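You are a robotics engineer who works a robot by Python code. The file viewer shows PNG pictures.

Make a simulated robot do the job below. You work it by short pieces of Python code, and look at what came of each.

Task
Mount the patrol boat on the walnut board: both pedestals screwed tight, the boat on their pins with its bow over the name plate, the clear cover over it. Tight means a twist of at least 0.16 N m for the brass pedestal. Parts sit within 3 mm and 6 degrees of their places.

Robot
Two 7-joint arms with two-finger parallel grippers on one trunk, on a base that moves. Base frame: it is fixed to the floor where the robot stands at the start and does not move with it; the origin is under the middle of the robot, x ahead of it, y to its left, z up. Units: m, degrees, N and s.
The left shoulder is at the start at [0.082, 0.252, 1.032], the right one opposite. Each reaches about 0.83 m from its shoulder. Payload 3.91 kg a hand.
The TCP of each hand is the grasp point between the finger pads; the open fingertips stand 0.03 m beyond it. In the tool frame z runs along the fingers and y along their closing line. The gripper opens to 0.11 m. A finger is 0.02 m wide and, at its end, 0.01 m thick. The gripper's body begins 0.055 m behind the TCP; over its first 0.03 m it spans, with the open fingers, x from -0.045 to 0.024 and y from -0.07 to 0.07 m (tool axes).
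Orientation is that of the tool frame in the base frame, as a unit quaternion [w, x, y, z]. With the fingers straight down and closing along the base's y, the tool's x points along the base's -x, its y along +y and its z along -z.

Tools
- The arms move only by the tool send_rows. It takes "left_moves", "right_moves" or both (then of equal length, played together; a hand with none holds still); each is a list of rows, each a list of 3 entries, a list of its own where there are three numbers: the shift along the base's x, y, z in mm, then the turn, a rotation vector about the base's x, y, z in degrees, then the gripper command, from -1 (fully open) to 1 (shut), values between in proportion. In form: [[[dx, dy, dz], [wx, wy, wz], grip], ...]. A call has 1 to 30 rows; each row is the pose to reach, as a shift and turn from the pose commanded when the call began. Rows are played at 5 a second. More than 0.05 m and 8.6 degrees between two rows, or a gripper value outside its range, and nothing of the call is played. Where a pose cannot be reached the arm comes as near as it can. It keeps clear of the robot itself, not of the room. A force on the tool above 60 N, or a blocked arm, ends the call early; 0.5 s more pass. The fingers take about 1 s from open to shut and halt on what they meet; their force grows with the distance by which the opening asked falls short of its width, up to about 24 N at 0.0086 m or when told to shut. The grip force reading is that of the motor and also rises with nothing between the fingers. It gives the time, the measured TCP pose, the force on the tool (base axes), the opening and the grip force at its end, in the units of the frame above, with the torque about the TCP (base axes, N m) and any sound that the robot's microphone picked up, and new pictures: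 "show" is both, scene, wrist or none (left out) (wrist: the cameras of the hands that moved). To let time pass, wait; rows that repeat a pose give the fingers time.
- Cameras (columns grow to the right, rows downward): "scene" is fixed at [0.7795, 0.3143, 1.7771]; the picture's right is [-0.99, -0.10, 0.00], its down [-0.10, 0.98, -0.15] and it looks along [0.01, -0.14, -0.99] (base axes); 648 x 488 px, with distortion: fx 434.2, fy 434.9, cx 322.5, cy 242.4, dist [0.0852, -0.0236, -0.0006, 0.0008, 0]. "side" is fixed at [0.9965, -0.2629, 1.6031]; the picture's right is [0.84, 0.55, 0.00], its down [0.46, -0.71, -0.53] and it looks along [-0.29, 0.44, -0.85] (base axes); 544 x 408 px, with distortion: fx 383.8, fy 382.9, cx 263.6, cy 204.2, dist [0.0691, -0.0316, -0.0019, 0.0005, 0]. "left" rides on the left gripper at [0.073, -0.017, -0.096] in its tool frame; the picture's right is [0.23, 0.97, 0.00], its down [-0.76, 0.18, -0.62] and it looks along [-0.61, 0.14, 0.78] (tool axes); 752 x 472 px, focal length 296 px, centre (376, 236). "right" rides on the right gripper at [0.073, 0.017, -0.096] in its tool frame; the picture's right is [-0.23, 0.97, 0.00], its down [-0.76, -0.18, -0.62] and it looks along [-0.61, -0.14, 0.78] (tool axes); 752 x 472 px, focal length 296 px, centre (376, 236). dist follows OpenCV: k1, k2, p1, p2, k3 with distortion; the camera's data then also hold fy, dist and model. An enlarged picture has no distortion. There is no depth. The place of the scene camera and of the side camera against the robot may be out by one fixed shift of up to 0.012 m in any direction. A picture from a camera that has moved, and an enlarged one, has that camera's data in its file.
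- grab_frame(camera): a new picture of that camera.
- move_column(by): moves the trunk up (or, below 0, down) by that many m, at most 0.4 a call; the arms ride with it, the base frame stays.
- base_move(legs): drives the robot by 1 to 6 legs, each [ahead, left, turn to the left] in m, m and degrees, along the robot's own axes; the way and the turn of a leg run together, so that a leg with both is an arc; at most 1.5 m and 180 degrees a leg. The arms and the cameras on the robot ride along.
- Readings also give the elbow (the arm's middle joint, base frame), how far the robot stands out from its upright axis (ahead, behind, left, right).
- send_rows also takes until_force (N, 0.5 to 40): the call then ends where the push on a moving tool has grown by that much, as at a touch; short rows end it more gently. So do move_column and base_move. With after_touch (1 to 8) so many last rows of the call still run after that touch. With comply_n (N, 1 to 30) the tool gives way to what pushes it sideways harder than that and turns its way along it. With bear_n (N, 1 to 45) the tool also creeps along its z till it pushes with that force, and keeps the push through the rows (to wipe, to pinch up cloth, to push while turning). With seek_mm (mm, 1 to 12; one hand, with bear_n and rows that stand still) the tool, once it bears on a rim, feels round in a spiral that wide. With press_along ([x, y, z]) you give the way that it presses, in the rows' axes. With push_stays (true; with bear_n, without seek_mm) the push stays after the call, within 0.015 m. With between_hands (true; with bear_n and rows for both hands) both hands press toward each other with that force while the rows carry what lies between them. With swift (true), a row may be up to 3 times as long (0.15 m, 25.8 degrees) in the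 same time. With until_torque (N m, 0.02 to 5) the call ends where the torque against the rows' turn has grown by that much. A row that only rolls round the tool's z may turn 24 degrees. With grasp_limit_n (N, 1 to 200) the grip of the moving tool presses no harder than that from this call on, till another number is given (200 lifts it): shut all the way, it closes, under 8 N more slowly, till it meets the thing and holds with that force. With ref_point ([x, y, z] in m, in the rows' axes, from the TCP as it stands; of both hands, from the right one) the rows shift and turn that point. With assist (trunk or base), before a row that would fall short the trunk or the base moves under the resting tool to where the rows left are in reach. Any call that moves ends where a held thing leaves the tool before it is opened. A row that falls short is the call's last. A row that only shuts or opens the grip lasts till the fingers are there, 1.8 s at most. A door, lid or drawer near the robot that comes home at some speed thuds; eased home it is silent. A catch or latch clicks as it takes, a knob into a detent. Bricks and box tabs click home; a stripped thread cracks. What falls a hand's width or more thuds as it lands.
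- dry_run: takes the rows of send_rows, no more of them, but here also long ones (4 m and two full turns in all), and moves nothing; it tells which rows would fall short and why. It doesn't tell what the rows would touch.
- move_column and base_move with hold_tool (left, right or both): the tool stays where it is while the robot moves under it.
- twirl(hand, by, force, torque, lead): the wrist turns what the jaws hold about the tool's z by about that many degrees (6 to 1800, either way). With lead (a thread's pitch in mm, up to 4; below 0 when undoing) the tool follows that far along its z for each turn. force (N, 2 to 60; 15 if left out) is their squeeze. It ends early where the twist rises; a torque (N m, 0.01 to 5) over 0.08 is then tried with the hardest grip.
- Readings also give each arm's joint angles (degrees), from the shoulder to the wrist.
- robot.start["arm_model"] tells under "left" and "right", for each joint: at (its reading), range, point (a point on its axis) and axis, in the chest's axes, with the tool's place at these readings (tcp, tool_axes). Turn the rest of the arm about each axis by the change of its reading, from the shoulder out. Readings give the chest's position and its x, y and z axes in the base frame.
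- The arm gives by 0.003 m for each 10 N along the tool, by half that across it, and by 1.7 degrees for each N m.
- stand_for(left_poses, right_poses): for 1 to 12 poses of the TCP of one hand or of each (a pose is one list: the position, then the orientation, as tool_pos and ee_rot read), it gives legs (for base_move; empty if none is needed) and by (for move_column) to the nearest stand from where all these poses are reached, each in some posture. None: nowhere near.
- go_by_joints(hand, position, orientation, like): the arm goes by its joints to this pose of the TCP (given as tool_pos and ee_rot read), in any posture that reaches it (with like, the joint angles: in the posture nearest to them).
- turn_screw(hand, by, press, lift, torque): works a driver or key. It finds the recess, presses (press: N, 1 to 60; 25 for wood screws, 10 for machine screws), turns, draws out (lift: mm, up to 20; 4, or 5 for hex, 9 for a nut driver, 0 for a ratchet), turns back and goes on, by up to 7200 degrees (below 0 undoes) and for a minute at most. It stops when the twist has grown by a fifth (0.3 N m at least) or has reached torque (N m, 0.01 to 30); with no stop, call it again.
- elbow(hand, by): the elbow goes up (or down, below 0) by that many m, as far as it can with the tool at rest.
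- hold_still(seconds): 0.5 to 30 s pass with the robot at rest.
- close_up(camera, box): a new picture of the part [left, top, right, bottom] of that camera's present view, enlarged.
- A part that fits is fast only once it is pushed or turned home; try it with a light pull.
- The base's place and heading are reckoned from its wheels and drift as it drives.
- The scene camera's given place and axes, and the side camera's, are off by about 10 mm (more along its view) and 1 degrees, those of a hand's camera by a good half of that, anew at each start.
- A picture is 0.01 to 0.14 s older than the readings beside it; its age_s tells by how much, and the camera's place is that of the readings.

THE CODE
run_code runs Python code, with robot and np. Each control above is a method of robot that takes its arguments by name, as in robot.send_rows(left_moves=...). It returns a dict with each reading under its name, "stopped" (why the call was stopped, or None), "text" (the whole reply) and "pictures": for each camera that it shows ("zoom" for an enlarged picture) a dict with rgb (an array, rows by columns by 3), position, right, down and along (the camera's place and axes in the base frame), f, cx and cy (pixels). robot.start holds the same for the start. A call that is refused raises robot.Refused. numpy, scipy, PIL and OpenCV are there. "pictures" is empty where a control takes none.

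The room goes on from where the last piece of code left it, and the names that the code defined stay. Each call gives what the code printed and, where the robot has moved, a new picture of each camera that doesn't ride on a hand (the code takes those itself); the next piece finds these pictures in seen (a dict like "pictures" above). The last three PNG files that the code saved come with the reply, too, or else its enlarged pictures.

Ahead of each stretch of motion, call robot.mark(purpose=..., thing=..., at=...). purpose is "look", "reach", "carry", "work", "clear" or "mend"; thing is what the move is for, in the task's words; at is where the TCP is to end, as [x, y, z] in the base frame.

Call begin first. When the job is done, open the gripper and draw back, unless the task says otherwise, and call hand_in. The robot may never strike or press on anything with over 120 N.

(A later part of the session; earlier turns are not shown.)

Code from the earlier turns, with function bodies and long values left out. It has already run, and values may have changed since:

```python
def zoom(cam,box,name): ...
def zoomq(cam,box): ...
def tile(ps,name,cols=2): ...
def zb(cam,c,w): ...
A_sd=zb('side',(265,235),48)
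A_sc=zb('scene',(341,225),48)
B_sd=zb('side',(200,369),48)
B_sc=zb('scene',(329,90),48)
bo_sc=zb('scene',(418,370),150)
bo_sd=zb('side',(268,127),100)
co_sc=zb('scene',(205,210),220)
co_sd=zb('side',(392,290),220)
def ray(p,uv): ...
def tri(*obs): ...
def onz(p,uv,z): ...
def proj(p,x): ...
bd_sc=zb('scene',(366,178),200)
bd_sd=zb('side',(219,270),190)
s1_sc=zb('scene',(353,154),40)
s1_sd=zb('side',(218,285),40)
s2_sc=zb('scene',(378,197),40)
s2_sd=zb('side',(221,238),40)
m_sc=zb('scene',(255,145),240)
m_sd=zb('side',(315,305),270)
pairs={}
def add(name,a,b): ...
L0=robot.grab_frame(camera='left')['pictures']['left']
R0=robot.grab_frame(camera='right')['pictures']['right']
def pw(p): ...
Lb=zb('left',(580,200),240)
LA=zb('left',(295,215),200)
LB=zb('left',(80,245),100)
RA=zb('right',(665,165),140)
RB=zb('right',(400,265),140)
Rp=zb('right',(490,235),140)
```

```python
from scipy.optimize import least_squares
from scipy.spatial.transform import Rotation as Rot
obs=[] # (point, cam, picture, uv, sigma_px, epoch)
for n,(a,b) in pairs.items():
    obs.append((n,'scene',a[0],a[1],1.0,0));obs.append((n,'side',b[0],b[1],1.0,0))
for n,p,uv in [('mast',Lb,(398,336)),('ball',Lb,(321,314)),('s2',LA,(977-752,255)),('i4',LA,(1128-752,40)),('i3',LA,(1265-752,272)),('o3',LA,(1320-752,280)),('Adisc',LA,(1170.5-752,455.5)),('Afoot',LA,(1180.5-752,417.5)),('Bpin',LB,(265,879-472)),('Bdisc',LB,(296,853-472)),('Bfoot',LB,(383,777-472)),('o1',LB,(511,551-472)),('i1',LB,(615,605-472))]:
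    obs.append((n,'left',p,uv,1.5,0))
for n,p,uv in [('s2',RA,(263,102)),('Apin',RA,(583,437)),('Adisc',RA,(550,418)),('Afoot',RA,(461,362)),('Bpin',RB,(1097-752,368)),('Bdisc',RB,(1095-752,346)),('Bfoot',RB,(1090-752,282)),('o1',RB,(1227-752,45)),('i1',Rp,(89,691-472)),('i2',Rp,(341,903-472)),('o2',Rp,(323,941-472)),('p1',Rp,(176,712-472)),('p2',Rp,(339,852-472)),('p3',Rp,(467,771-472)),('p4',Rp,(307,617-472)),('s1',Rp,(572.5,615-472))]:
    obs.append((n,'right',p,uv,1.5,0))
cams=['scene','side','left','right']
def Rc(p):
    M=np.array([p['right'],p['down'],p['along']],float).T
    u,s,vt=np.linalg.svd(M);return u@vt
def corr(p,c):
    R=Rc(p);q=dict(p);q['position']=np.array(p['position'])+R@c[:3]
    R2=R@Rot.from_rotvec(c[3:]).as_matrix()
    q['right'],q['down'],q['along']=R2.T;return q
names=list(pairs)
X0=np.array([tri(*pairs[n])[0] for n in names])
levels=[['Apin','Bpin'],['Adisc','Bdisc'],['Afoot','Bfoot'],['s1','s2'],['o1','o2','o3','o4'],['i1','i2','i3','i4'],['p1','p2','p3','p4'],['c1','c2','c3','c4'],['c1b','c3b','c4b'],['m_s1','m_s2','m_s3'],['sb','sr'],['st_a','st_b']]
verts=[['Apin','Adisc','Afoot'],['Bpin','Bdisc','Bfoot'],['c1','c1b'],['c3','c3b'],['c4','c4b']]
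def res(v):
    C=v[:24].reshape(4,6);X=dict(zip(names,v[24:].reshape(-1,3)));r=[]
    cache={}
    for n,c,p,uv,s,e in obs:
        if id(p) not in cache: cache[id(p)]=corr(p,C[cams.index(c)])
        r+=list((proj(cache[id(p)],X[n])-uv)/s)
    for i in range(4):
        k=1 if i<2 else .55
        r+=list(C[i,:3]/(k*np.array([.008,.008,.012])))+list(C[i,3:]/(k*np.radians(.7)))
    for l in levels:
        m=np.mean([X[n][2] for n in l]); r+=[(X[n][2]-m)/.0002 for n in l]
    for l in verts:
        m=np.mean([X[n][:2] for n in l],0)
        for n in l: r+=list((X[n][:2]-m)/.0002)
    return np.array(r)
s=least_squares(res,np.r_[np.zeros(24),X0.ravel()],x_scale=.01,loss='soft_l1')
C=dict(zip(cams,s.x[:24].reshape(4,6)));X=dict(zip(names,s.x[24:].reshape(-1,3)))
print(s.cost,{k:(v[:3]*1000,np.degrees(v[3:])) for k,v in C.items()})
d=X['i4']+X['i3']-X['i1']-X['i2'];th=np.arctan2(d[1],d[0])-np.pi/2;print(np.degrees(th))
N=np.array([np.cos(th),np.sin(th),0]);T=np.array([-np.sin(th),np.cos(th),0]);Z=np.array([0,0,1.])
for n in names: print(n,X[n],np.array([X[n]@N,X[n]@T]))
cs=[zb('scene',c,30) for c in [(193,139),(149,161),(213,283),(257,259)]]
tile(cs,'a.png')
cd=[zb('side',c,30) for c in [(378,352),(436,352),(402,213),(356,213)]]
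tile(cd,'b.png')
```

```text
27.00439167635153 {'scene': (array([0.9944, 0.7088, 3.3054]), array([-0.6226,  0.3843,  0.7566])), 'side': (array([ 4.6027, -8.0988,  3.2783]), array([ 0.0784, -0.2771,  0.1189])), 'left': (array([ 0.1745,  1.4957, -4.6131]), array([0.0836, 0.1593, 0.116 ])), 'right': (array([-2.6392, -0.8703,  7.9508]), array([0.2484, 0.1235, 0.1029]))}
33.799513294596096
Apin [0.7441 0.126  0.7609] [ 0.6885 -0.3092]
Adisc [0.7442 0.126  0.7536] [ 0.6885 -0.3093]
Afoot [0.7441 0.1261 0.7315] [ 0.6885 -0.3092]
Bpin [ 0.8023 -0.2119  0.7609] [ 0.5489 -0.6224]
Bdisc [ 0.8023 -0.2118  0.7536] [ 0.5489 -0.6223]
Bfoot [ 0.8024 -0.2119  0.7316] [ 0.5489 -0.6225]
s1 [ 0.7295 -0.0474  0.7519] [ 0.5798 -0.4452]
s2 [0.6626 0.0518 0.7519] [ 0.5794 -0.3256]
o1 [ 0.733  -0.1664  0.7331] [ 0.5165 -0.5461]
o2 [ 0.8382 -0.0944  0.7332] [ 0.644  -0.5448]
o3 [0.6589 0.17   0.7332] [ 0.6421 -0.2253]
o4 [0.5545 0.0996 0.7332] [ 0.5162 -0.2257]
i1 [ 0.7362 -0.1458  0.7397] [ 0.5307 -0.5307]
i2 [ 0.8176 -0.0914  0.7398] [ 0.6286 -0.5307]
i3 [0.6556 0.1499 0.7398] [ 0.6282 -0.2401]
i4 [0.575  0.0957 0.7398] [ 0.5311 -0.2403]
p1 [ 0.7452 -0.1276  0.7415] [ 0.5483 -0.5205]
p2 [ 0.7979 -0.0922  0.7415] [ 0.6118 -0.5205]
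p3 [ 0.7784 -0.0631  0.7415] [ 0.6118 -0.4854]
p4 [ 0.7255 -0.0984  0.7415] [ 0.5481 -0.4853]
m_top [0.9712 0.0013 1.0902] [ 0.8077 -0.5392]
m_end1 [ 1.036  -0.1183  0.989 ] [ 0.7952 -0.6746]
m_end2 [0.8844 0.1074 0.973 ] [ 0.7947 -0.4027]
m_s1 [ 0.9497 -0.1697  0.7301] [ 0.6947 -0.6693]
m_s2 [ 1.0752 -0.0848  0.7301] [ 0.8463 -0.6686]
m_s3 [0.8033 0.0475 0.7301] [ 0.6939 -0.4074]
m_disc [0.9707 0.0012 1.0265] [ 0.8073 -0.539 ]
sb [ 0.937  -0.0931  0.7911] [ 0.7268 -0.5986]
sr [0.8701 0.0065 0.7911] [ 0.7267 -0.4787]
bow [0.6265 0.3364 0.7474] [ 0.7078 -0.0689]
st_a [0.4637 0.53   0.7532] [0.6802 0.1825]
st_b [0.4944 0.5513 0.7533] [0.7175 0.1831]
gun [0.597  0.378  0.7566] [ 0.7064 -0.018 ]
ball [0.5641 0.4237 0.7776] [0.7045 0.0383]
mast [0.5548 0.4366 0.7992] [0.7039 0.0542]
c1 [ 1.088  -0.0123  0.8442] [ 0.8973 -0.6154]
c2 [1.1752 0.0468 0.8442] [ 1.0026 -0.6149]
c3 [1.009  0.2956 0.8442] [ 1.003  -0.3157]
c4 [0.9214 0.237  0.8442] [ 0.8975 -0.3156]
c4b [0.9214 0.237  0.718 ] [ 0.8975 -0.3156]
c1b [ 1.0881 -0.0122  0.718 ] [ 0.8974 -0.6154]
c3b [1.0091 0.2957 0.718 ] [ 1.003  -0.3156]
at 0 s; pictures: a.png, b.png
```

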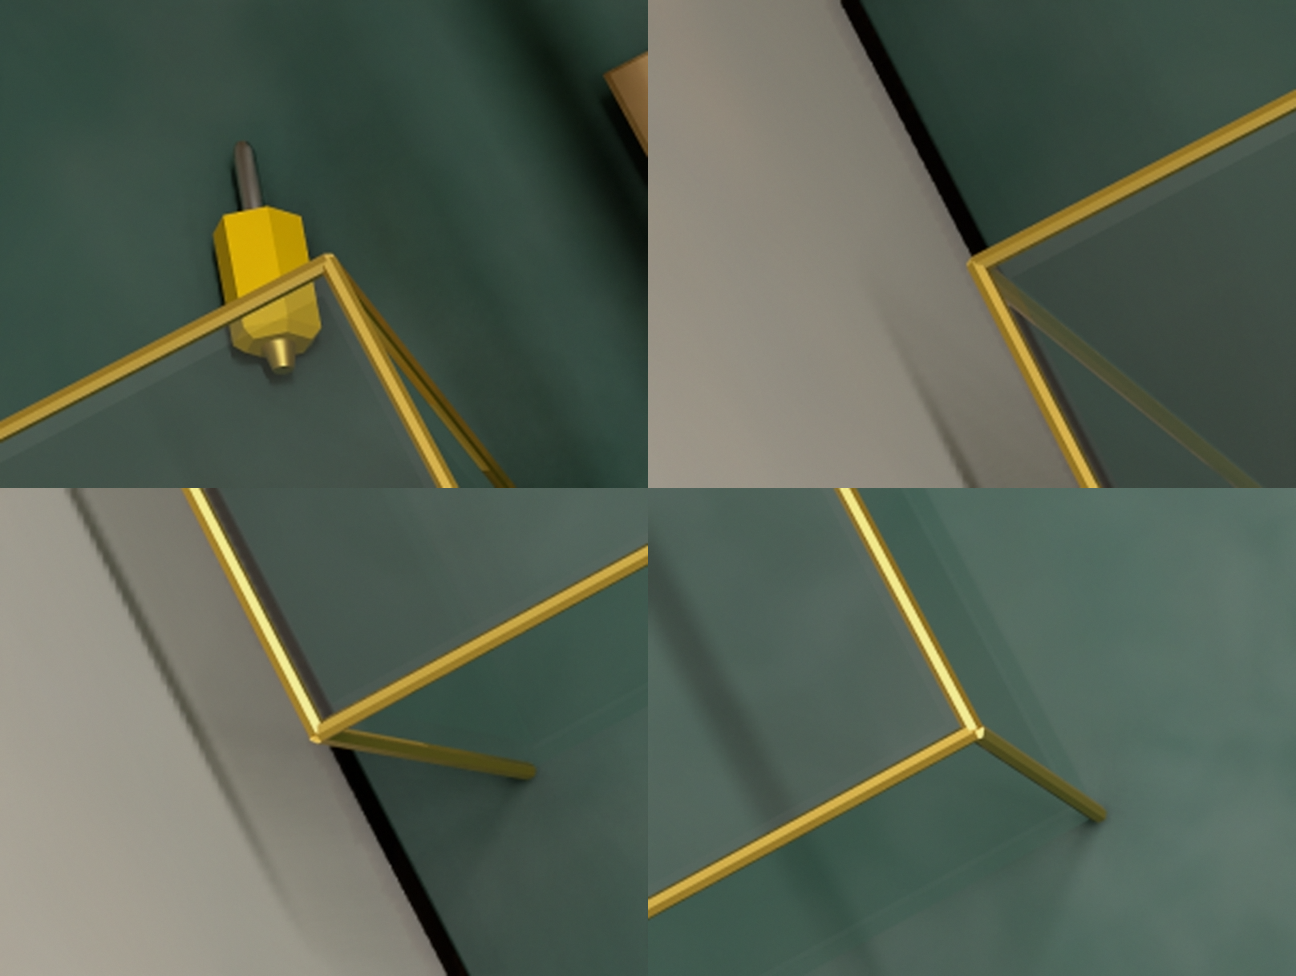

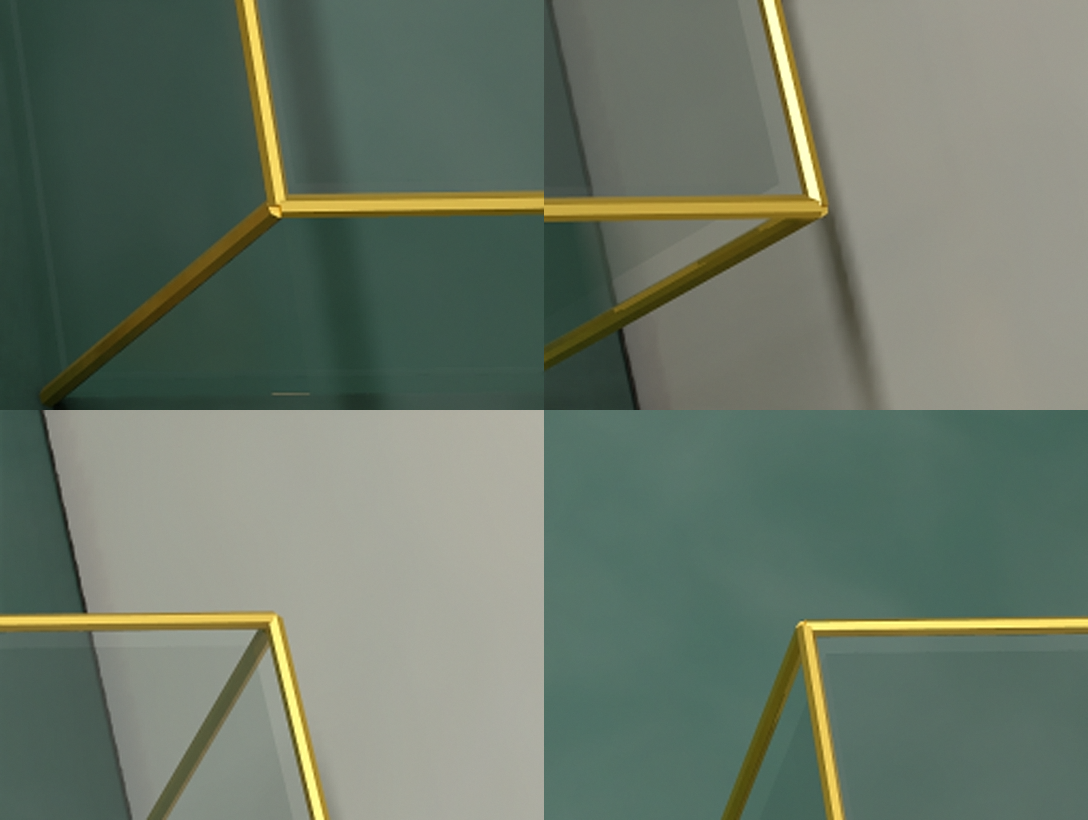

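```python
def nt(x): return np.array([x@N,x@T,x[2]])
def W(n,t,z): return n*N+t*T+z*Z
p=corr(cs[1],C['scene'])
for uv in [(860-648,0),(841-648,0),(984-648,248)]: print(nt(onz(p,uv,0.718)))
p=corr(cs[2],C['scene'])
for uv in [(478,975-488),(450,975-488)]: print(nt(onz(p,uv,0.718)), nt(onz(p,uv,0.)))
p=corr(cd[2],C['side']);print(nt(onz(p,(43,0),0.718)))
print(nt(robot.start['pictures']['scene']['position']),nt(robot.start['pictures']['side']['position']))
fs=zoomq('scene',[0,0,648,488]);fd=zoomq('side',[0,0,544,408])
r1=zoomq('side',[0,60,280,330]);r2=zoomq('side',[180,0,400,165]);r3=zoomq('scene',[60,0,240,135]);r4=zoomq('scene',[400,300,648,488])
tile([fs,fd,r1,r2,r3,r4],'a.png')
print(robot.start['text'])
```

```text
[ 1.0255 -0.7234  0.718 ]
[ 1.0281 -0.7248  0.718 ]
[ 1.026  -0.6779  0.718 ]
[ 1.0231 -0.2921  0.718 ] [ 1.16   -0.3739  0.    ]
[ 1.0268 -0.2941  0.718 ] [ 1.1662 -0.3773  0.    ]
[ 1.0239 -0.1978  0.718 ]
[ 0.8226 -0.1724  1.7771] [ 0.6818 -0.7728  1.6031]
time: 0.0
left_tool_pos: [0.4824, 0.1723, 0.9674]
left_ee_rot: [0.0, 0.0, 1.0, 0.0]
left_ft_force: [-0.9, 0.3, 1.1]
left_torque: [0.02, -0.02, 0.01]
left_opening: 0.1102
left_gripper_force: 0.2
left_joint angles: [122.6, 36.9, -66.0, 107.3, -83.9, 112.4, -108.6]
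left_elbow: [0.3667, 0.4304, 1.0381]
right_tool_pos: [0.575, -0.1824, 0.9335]
right_ee_rot: [0.001, 0.001, 1.0, 0.0]
right_ft_force: [-0.8, -0.2, 0.1]
right_torque: [0.01, -0.02, 0.0]
right_opening: 0.1099
right_gripper_force: 0.0
right_joint angles: [114.7, 28.8, -59.5, 86.5, 79.3, -115.2, 53.2]
right_elbow: [0.3874, -0.3895, 0.9975]
trunk travel left (down, up): [-0.293, 0.222]
robot x, y, heading: [-0.0, -0.0004, -0.2]
stands out: [0.628, 0.317, 0.504, 0.469]
chest position: [0.0658, -0.0006, 1.042]
chest axes: [[0.8291, 0.0, -0.5591], [0.0, 1.0, 0.0], [0.5591, 0.0, 0.8291]]
at 0 s; pictures: a.png
```

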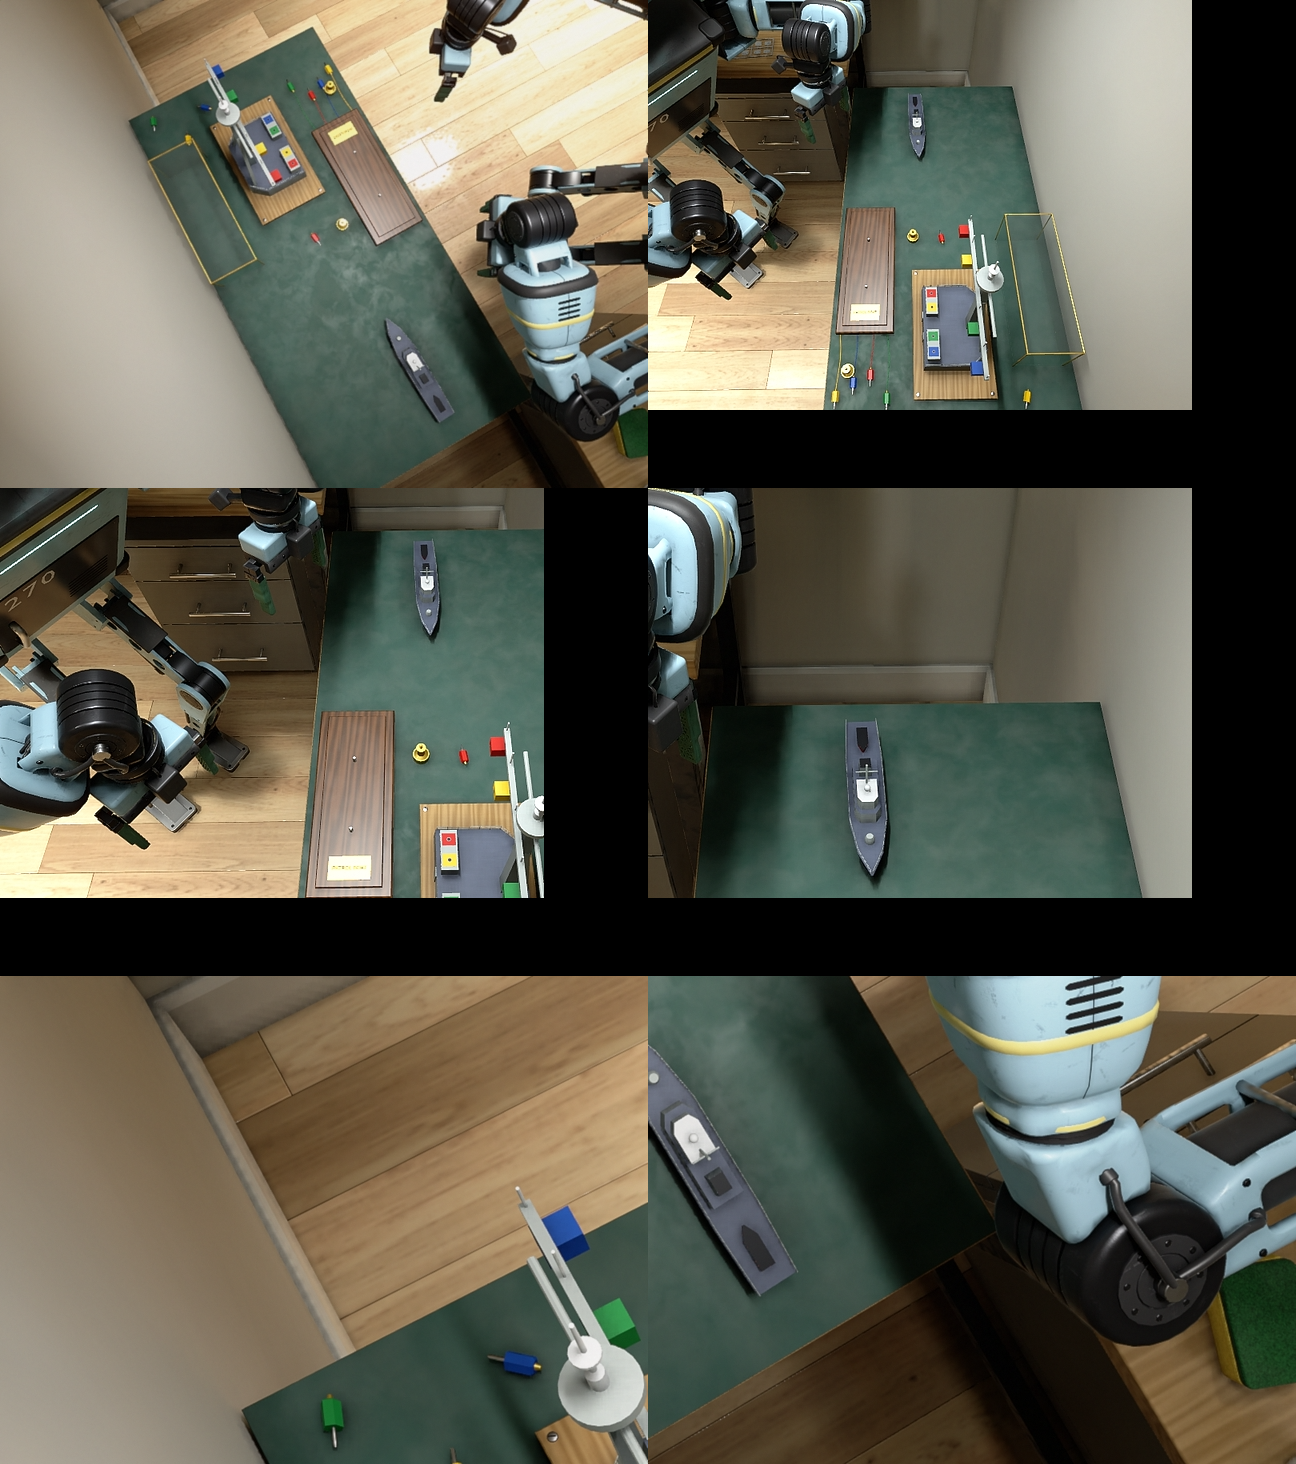

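```python
p=corr(r3,C['scene']);print('floor corner',nt(onz(p,(205,1057-976),0)),nt(onz(p,(352,1352-976),0)),'table corner',nt(onz(p,(243,1410-976),0.718)))
p=corr(fs,C['scene']);print('table',nt(onz(p,(314,27),0.718)),nt(onz(p,(530,398),0.718)))
p=corr(r1,C['side']);print('feet',onz(p,(249,748-488),0.02),onz(p,(198,812-488),0.02),'drawers',nt(onz(p,(310,670-488),0.05)))
print('knee',tri((corr(fs,C['scene']),(540,262)),(p,(205,683-488))))
def Rtool(yaw,lean=None):
    R=Rot.from_euler('z',yaw,degrees=True)*Rot.from_quat([0,1,0,0])
    if lean is not None: R=Rot.from_rotvec(np.radians(lean))*R
    return R
def q_(R): q=R.as_quat();return [q[3],q[0],q[1],q[2]]
def R_(q): return Rot.from_quat([q[1],q[2],q[3],q[0]])
def pose(x,R): return [float(v) for v in list(x)+q_(R)]
TH=np.degrees(th)
lp=[pose(W(.6885,-.309,.752),Rtool(TH+90)),pose(W(.58,-.3256,.78),Rtool(TH+90)),pose(W(.704,.057,.755),Rtool(TH+90)),pose(W(.58,-.385,.82),Rtool(TH+90))]
lc=[pose(W(.95,-.4655,.83),Rtool(TH+90)),pose(W(.95,-.4655,.89),Rtool(TH+90))]
lc2=[pose(W(.58,-.385,1.0),Rtool(TH+90))]
rp=[pose(W(.549,-.622,.752),Rtool(TH-45)),pose(W(.58,-.445,.78),Rtool(TH))]
for a in [lp,lp+lc,lp+lc+lc2]:
    print(robot.stand_for(left_poses=a,right_poses=rp)['text'])
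fL1=zb('left',(245,170),126);fL2=zb('left',(500,225),126);fR1=zb('right',(250,220),126);fR2=zb('right',(535,165),126)
def gam(p,g=.5): return (255*(p['rgb']/255.)**g).astype(np.uint8)
tile([gam(x) for x in [fL1,fL2,fR1,fR2]],'a.png')
```

```text
floor corner [ 1.0132 -1.6364  0.    ] [ 1.0219 -1.2194 -0.    ] table corner [ 1.0249 -0.7934  0.718 ]
table [ 0.501  -0.7934  0.718 ] [0.5062 0.2493 0.718 ]
feet [0.087  0.1634 0.02  ] [ 0.105  -0.0731  0.02  ] drawers [0.3307 0.3572 0.05  ]
knee (array([0.1214, 0.1323, 0.434 ]), [0.006800954458616613, 0.006800954458616485])
legs: [[0.225, 0.0, 0.0]]
by: 0.0
legs: [[0.525, 0.0, 0.0]]
by: 0.1
legs: [[0.45, 0.0, 0.0]]
by: 0.1
at 0 s; pictures: scene, side, a.png
```

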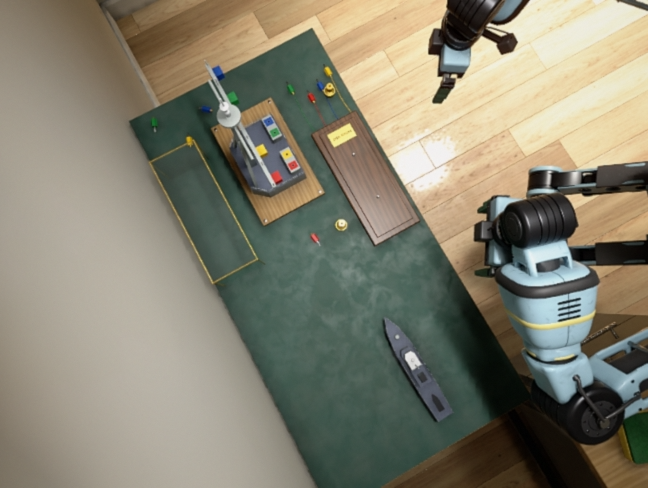

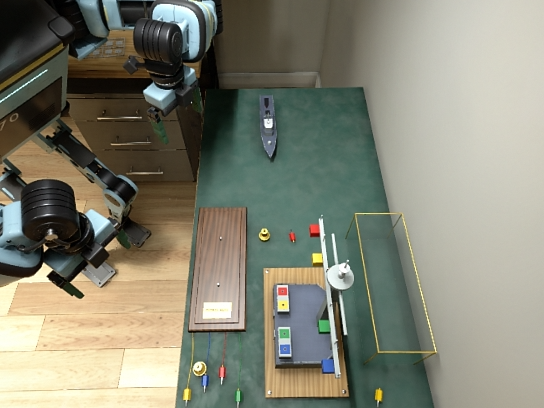

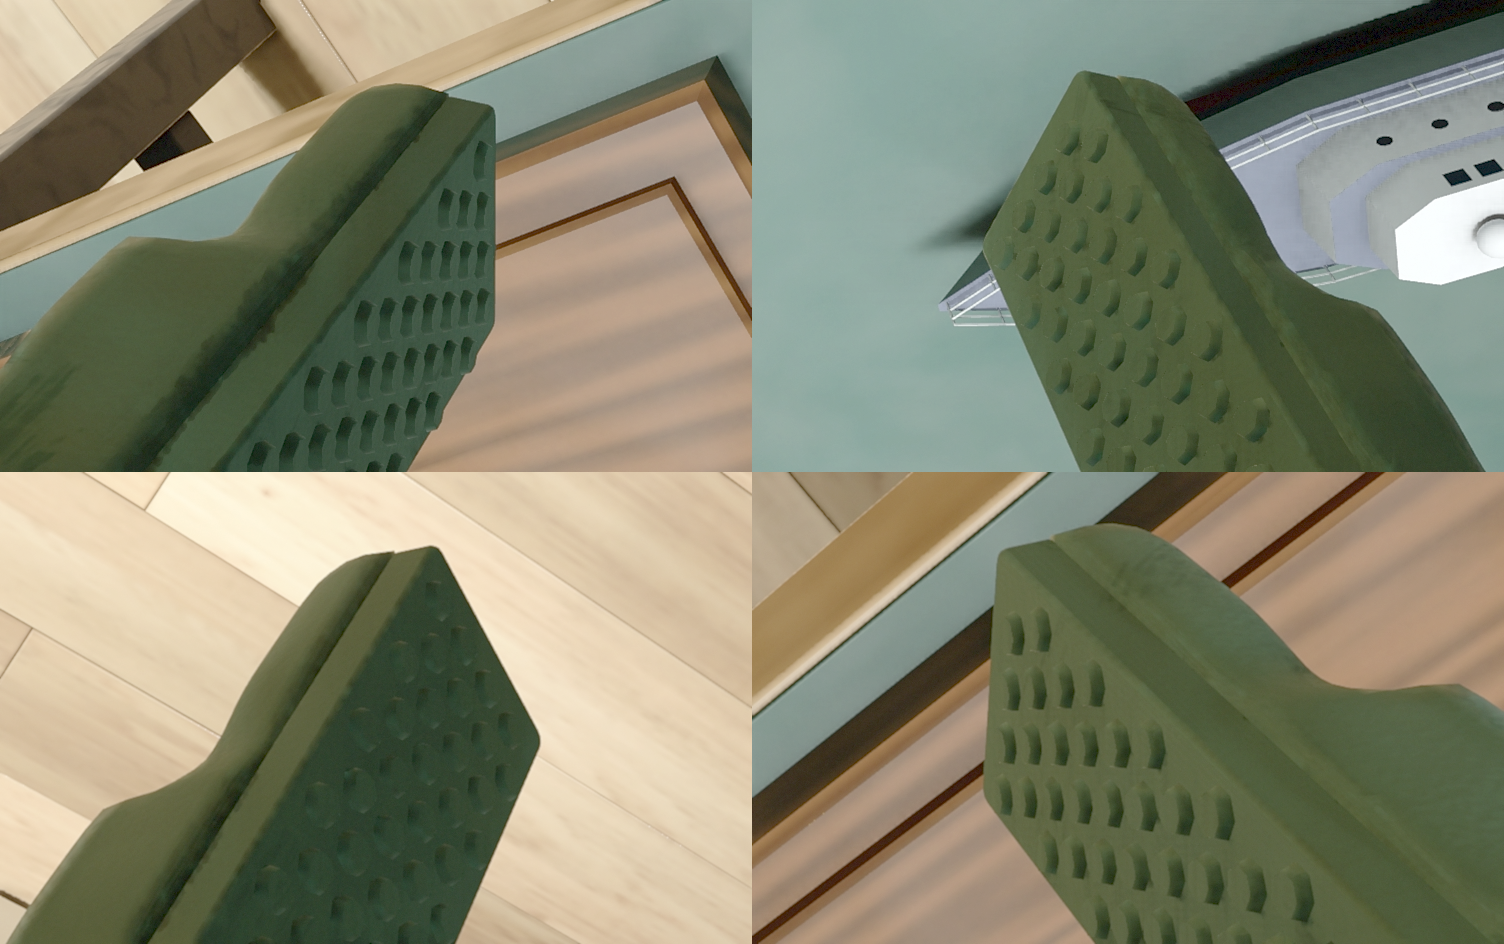

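```python
S=robot.start
def tool(r,h): return np.array(r[h+'_tool_pos'],float),R_(r[h+'_ee_rot'])
fobs=[]
def addf(h,p,r,uv,sx,sy): fobs.append((h,p,tool(r,h),r[h+'_opening'],np.array(uv,float),sx,sy))
addf('left',fL1,S,(495,104),1,-1);addf('left',fL1,S,(494,322),-1,-1);addf('left',fL2,S,(1081-752,67),1,1);addf('left',fL2,S,(982-752,247),-1,1)
addf('right',fR1,S,(437,543-472),1,-1);addf('right',fR1,S,(542,742-472),-1,-1);addf('right',fR2,S,(999-752,549-472),1,1);addf('right',fR2,S,(983-752,795-472),-1,1)
for h,p,(tp,tR),op,uv,sx,sy in fobs:
    o,d=ray(p,uv);o=tR.inv().apply(o-tp);d=tR.inv().apply(d)
    print(h,sx,sy,o,o+d*(sy*.055-o[1])/d[1])
def res2(v):
    Cc=v[:24].reshape(4,6);w,zt=v[-2:];r=list(res(v[:-2]))+[(w-.01)/.002,(zt-.03)/.001]
    for h,p,(tp,tR),op,uv,sx,sy in fobs:
        r+=list((proj(corr(p,Cc[cams.index(h)]),tp+tR.apply([sx*w,sy*.055,zt]))-uv)/2.5)
    return np.array(r)
s2_=least_squares(res2,np.r_[s.x,.01,.03],x_scale=.01,loss='soft_l1')
C=dict(zip(cams,s2_.x[:24].reshape(4,6)));X=dict(zip(names,s2_.x[24:-2].reshape(-1,3)))
print(s2_.cost,s2_.x[-2:],{k:(v[:3]*1000,np.degrees(v[3:])) for k,v in C.items()},s2_.fun[-16:])
d=X['i4']+X['i3']-X['i1']-X['i2'];th=np.arctan2(d[1],d[0])-np.pi/2;TH=np.degrees(th);print(TH)
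N=np.array([np.cos(th),np.sin(th),0]);T=np.array([-np.sin(th),np.cos(th),0])
for n in ['Apin','Adisc','Afoot','Bfoot','s1','s2','o1','i1','i3','p1','bow','st_a','st_b','mast','c1','c3','c3b']: print(n,X[n],nt(X[n]))
def dry(h,poses,stand=None,r=None,grip=-1):
    r=r or S
    p0,R0=tool(r,h);rows=[]
    for x,R in poses:
        if stand is not None:
            bx,by,bh=r['robot x, y, heading']
            Q=Rot.from_euler('z',bh-(TH+stand[2]),degrees=True)
            x=Q.apply(x-W(stand[0],stand[1],0))+np.array([bx,by,0]);R=Q*R
        rows.append([[float(a) for a in (x-p0)*1000],[float(a) for a in (R*R0.inv()).as_rotvec(degrees=True)],grip])
    return robot.dry_run(**{h+'_moves':rows})
LP=[(W(.6885,-.309,.85),Rtool(TH+30)),(W(.6885,-.309,.752),Rtool(TH+30)),(W(.58,-.3256,.80),Rtool(TH+90)),(W(.704,.057,.87),Rtool(TH+90)),(W(.704,.057,.755),Rtool(TH+90)),(W(.58,-.385,.86),Rtool(TH+90)),(W(.95,-.3,.9),Rtool(TH+90)),(W(.95,-.4655,.89),Rtool(TH+90)),(W(.95,-.4655,.83),Rtool(TH+90)),(W(.92,-.2,.9),Rtool(TH+90)),(W(.65,-.2,1.0),Rtool(TH+90)),(W(.58,-.385,1.0),Rtool(TH+90)),(W(.58,-.385,.85),Rtool(TH+90))]
o=dry('left',LP,(0.30,-0.5,0));print(o.keys());print(o['text'])
```

```text
left 1 -1 [ 0.0722 -0.0184 -0.0946] [ 0.0107 -0.055   0.0335]
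left -1 -1 [ 0.0722 -0.0184 -0.0946] [-0.0082 -0.055   0.0332]
left 1 1 [ 0.0722 -0.0184 -0.0946] [0.0111 0.055  0.0326]
left -1 1 [ 0.0722 -0.0184 -0.0946] [-0.0082  0.055   0.0325]
right 1 -1 [ 0.07    0.0175 -0.0956] [ 0.0109 -0.055   0.0324]
right -1 -1 [ 0.07    0.0175 -0.0956] [-0.01  -0.055  0.032]
right 1 1 [ 0.07    0.0175 -0.0956] [0.0236 0.055  0.005 ]
right -1 1 [ 0.07    0.0175 -0.0956] [0.0071 0.055  0.0053]
30.191994406997996 [0.0096 0.0301] {'scene': (array([-2.7839,  1.1611,  0.8208]), array([-0.5558,  0.3206,  0.7307])), 'side': (array([ 7.6233, -4.4421, -1.7926]), array([ 0.0326, -0.2557,  0.071 ])), 'left': (array([-0.6745,  3.4097, -1.3392]), array([0.2416, 0.0744, 0.0738])), 'right': (array([-4.8671,  1.1516, 11.6399]), array([0.2459, 0.1235, 0.0732]))} [-0.0063  0.1347  0.2509  0.9552 -0.3917 -0.098   0.2124 -1.0658 -0.3764
  0.4386  0.014  -0.4837 -0.2754 -0.3815  0.5172  0.443 ]
33.80695505974858
Apin [0.7489 0.125  0.7574] [ 0.6918 -0.3128  0.7574]
Adisc [0.749 0.125 0.75 ] [ 0.6919 -0.3129  0.75  ]
Afoot [0.7489 0.125  0.7278] [ 0.6918 -0.3128  0.7278]
Bfoot [ 0.8077 -0.2152  0.7279] [ 0.5514 -0.6282  0.7279]
s1 [ 0.7342 -0.0496  0.7483] [ 0.5825 -0.4497  0.7483]
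s2 [0.6669 0.0502 0.7483] [ 0.5821 -0.3293  0.7483]
o1 [ 0.7379 -0.1695  0.7294] [ 0.5189 -0.5514  0.7294]
i1 [ 0.7411 -0.1487  0.736 ] [ 0.5331 -0.5359  0.736 ]
i3 [0.6598 0.149  0.7361] [ 0.6312 -0.2433  0.7361]
p1 [ 0.7501 -0.1303  0.7379] [ 0.5508 -0.5256  0.7379]
bow [0.6305 0.3366 0.7438] [ 0.7111 -0.0711  0.7438]
st_a [0.4667 0.531  0.7497] [0.6833 0.1816 0.7497]
st_b [0.4976 0.5525 0.7498] [0.7208 0.1822 0.7498]
mast [0.5583 0.4372 0.7959] [0.7072 0.0526 0.7959]
c1 [ 1.095  -0.014   0.8413] [ 0.9021 -0.6209  0.8413]
c3 [1.0153 0.2958 0.8413] [ 1.0082 -0.3191  0.8413]
c3b [1.0153 0.2958 0.7144] [ 1.0083 -0.3191  0.7144]
dict_keys(['stopped', 'text', 'left hand would fall short', 'pictures'])
left hand would fall short: row 3, 4, 6, 7, 12, 13 (row 3: joint 4 at its end (1 is at the shoulder); short by 0.042 m and 20.0 degrees; the last pose is in reach with the trunk moved by 0.1 m; with assist the robot looks for a place from which the rows are in reach)
at 0 s; pictures: scene, side
```

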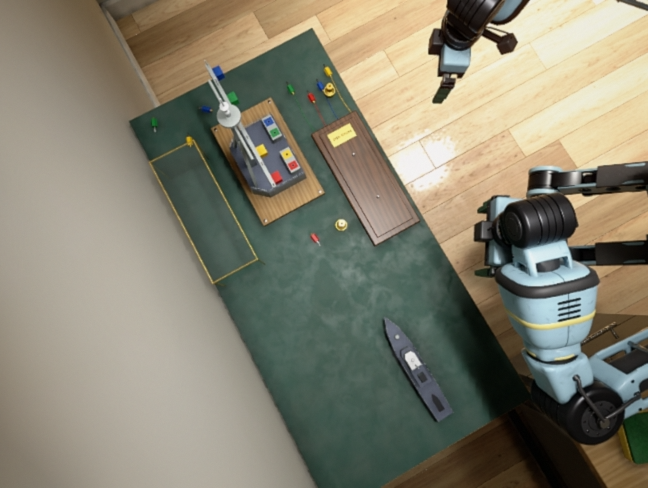

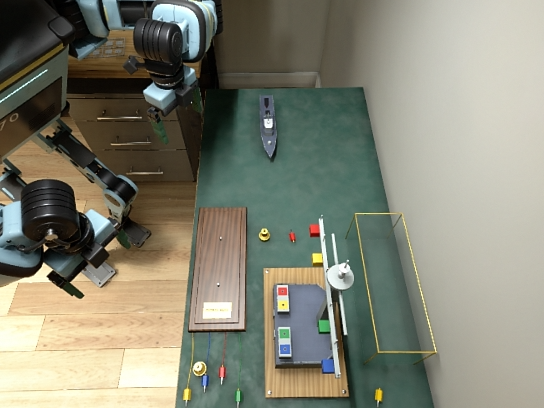

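```python
def flats(p,cam,pts,z):
    q=corr(p,C[cam]);P=np.array([nt(onz(q,uv,z))[:2] for uv in pts])
    A=np.c_[2*P,np.ones(len(P))];c=np.linalg.lstsq(A,(P**2).sum(1),rcond=None)[0][:2]
    a=np.arctan2(*(P-c).T[::-1]);print(c,np.linalg.norm(P-c,axis=1).mean(),'vertex angle',np.degrees(np.angle(np.exp(12j*a).mean()))/12)
flats(A_sc,'scene',[(978-648,166),(1016-648,178),(1044-648,206),(1053-648,244),(1041-648,282),(1012-648,309),(973-648,318),(935-648,306),(908-648,278),(899-648,240),(910-648,202),(939-648,175)],X['Afoot'][2])
flats(B_sd,'side',[(257,612-488),(296,612-488),(328,634-488),(340,710-488),(318,747-488),(282,768-488),(241,769-488),(208,747-488),(193,710-488),(199,669-488),(222,633-488)],X['Afoot'][2])
for nm,a,b in [('ferrule tip',(897-648,750-488),(337,738-488)),('red tip',(772-648,898-488),(527,650-488))]:
    print(nm,nt(tri((corr(B_sc,C['scene']),a),(corr(B_sd,C['side']),b))[0]))
LP=[(W(.69,-.312,.85),Rtool(TH+30)),(W(.69,-.312,.752),Rtool(TH+30)),(W(.58,-.329,.80),Rtool(TH+90)),(W(.58,-.329,.77),Rtool(TH+90)),(W(.704,.057,.87),Rtool(TH+90)),(W(.704,.057,.755),Rtool(TH+90)),(W(.58,-.385,.88),Rtool(TH+90)),(W(.58,-.385,.80),Rtool(TH+90))]
RP=[(W(.55,-.628,.85),Rtool(TH-45)),(W(.55,-.628,.752),Rtool(TH-45)),(W(.58,-.45,.82),Rtool(TH)),(W(.58,-.45,.77),Rtool(TH))]
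for st in [(0.15,-0.3,0),(0.13,-0.3,-10),(0.15,-0.25,-15),(0.15,-0.2,-34)]:
    print(st,dry('left',LP,st)['text'],'|',dry('right',RP,st)['text'])
```

```text
[ 0.6919 -0.3128] 0.013972718842033542 vertex angle -0.6644261212435983
[ 0.5517 -0.6283] 0.014111534380175539 vertex angle 13.794665642362345
ferrule tip [ 0.5644 -0.6359  0.7223]
red tip [ 0.5993 -0.621   0.723 ]
(0.15, -0.3, 0) every row is in reach | every row is in reach
(0.13, -0.3, -10) every row is in reach | every row is in reach
(0.15, -0.25, -15) every row is in reach | every row is in reach
(0.15, -0.2, -34) every row is in reach | every row is in reach
at 0 s; pictures: scene, side
```

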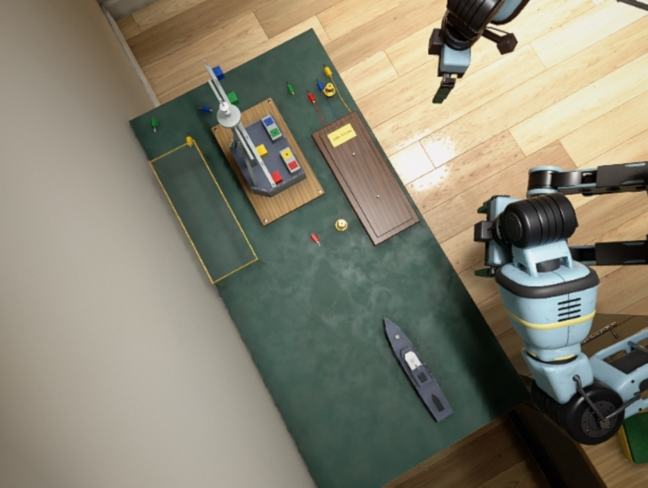

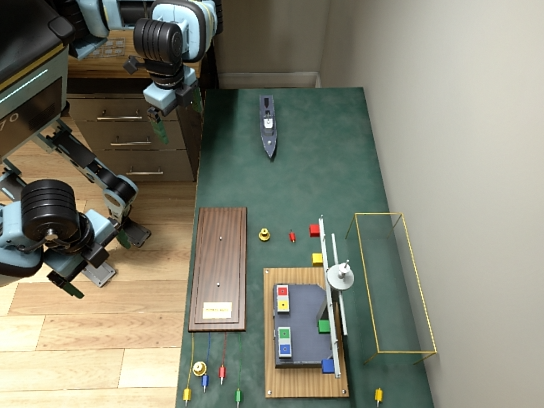

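```python
def leg_to(n,t,hrel,r):
    bx,by,bh=r['robot x, y, heading'];d=W(n,t,0)-np.array([bx,by,0]);a=np.radians(TH+hrel-bh)
    v=Rot.from_euler('z',-(np.radians(bh)+a/2)).apply(d)/np.sinc(a/2/np.pi)
    return [float(v[0]),float(v[1]),float(np.degrees(a))]
leg=leg_to(0.12,-0.27,-15,S);print(leg)
robot.mark(purpose='reach',thing='brass pedestal',at=[float(v) for v in W(0.63,-0.229,0.967)])
cur=robot.base_move(legs=[leg]);print(cur['text'])
S1=cur
L1=robot.grab_frame(camera='left')['pictures']['left'];R1=robot.grab_frame(camera='right')['pictures']['right']
tile([L1,R1],'a.png',1)
```

```text
[0.22225679981433905, -0.1964175891845396, 19.006955059748584]
time: 2.5
left_tool_pos: [0.6568, 0.1603, 0.9676]
left_ee_rot: [0.001, -0.159, 0.987, 0.0]
left_ft_force: [-0.1, 0.3, 0.0]
left_torque: [0.0, -0.03, -0.01]
left_opening: 0.1102
left_gripper_force: 0.0
left_joint angles: [122.6, 36.9, -66.0, 107.3, -83.9, 112.4, -108.6]
left_elbow: [0.4641, 0.3676, 1.0359]
right_tool_pos: [0.8566, -0.1468, 0.9347]
right_ee_rot: [0.0, -0.16, 0.987, -0.001]
right_ft_force: [0.2, 0.3, 0.2]
right_torque: [-0.03, 0.0, -0.03]
right_opening: 0.1099
right_gripper_force: 0.0
right_joint angles: [114.7, 28.7, -59.5, 86.5, 79.4, -115.2, 53.2]
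right_elbow: [0.7401, -0.4037, 1.0003]
trunk travel left (down, up): [-0.293, 0.222]
robot x, y, heading: [0.2501, -0.1574, 18.2]
stands out: [0.628, 0.317, 0.504, 0.469]
chest position: [0.313, -0.1354, 1.0436]
chest axes: [[0.7871, 0.2618, -0.5586], [-0.316, 0.9488, -0.0005], [0.5298, 0.1769, 0.8294]]
at 2 s; pictures: scene, side, a.png
```

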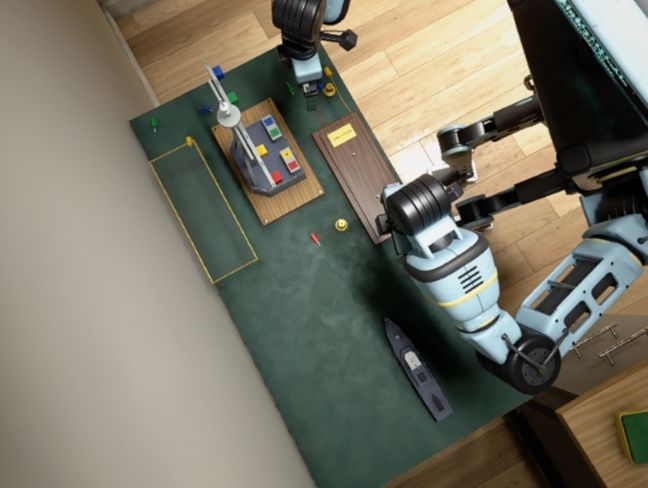

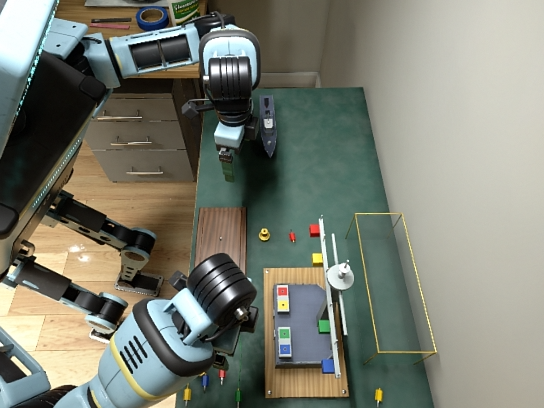

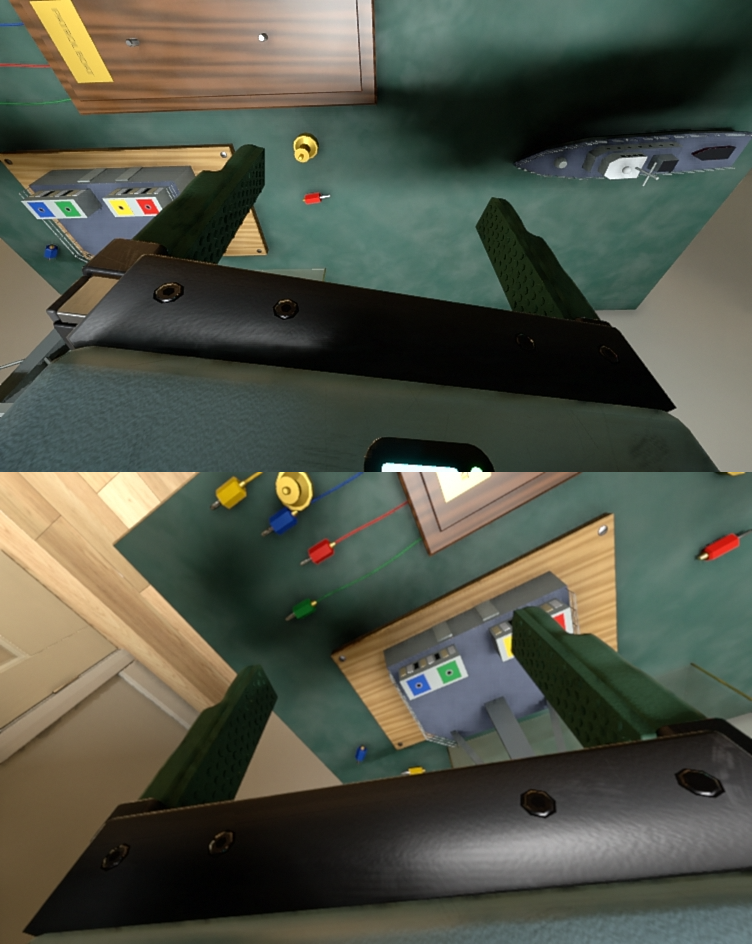

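```python
import cv2
for r,h,p in [(S,'left',L0),(S,'left',S['pictures']['left']),(S1,'left',L1),(S,'right',R0),(S1,'right',R1)]:
    tp,tR=tool(r,h);bx,by,bh=r['robot x, y, heading']
    Q=Rot.from_euler('z',-bh,degrees=True)
    print(h,tR.inv().apply(p['position']-tp),(tR.inv()*Rot.from_matrix(Rc(p))).as_rotvec(degrees=True))
print(np.linalg.norm(L0['position']-R0['position']),np.linalg.norm(L1['position']-R1['position']),L0['position'],L1['position'],R0['position'],R1['position'])
print(np.linalg.norm(tool(S,'left')[0]-tool(S,'right')[0]),np.linalg.norm(tool(S1,'left')[0]-tool(S1,'right')[0]))
g=robot.grab_frame(camera='left');print(g.keys(),g['text'],g['pictures']['left']['position'])
SZ={'scene':(648,488),'side':(544,408),'left':(752,472),'right':(752,472)}
def patches(cam,nms,name='a.png',zf=6,ps=300,g=.7,cols=4,pts=None):
    full=robot.grab_frame(camera=cam)['pictures'][cam];Wd,Hd=SZ[cam];out={};ims=[]
    for n in nms:
        x=X[n] if pts is None or n not in pts else pts[n]
        uv=proj(corr(full,C[cam]),x)
        if not(0<uv[0]<Wd and 0<uv[1]<Hd): continue
        w=Wd/zf;h=Hd/zf;l=np.clip(uv[0]-w/2,0,Wd-w);t=np.clip(uv[1]-h/2,0,Hd-h)
        p=zoomq(cam,[int(l),int(t),int(l+w),int(t+h)]);u=proj(corr(p,C[cam]),x)
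        o=np.round(u-ps/2).astype(int)
        im=cv2.warpAffine(gam(p,g),np.float32([[1,0,-o[0]],[0,1,-o[1]]]),(ps,ps)).copy()
        c=ps//2
        for a,b in [((c-10,c),(c-4,c)),((c+4,c),(c+10,c)),((c,c-10),(c,c-4)),((c,c+4),(c,c+10))]: cv2.line(im,a,b,(255,0,255),1)
        cv2.putText(im,n,(4,16),0,.55,(0,255,255),1);cv2.rectangle(im,(0,0),(ps-1,ps-1),(255,255,255),1)
        k=len(ims);out[n]=(cam,p,o-np.array([(k%cols)*ps,(k//cols)*ps]));ims.append(im)
    tile(ims,name,cols);return out
PL1=patches('left',['s1','s2','Apin','Adisc','p2','p3','i3','o3','m_s3','sr','gun','mast'],'a.png')
PR1=patches('right',['Bpin','p2','i2','o2','m_s1','m_s3','m_s2','sb'],'b.png')
```

```text
left [ 0.0722 -0.0184 -0.0946] [-32.4909 -25.8144  73.7168]
left [ 0.0722 -0.0184 -0.0946] [-32.4909 -25.8144  73.7168]
left [ 0.0721 -0.0169 -0.096 ] [-32.4232 -25.7053  73.7011]
right [ 0.07    0.0175 -0.0956] [-27.3016 -34.4268  98.6307]
right [ 0.0723  0.0181 -0.0954] [-27.4049 -34.3926  98.8494]
0.334077610743372 0.3343384662284613 [0.4102 0.1539 1.062 ] [0.5935 0.1216 1.0635] [ 0.5048 -0.1648  1.029 ] [ 0.7823 -0.1523  1.0301]
0.3681522239509087 0.3678489635706481
dict_keys(['stopped', 'text', 'taken', 'pictures']) taken [0.5935 0.1216 1.0635]
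at 2 s; pictures: a.png, b.png
```

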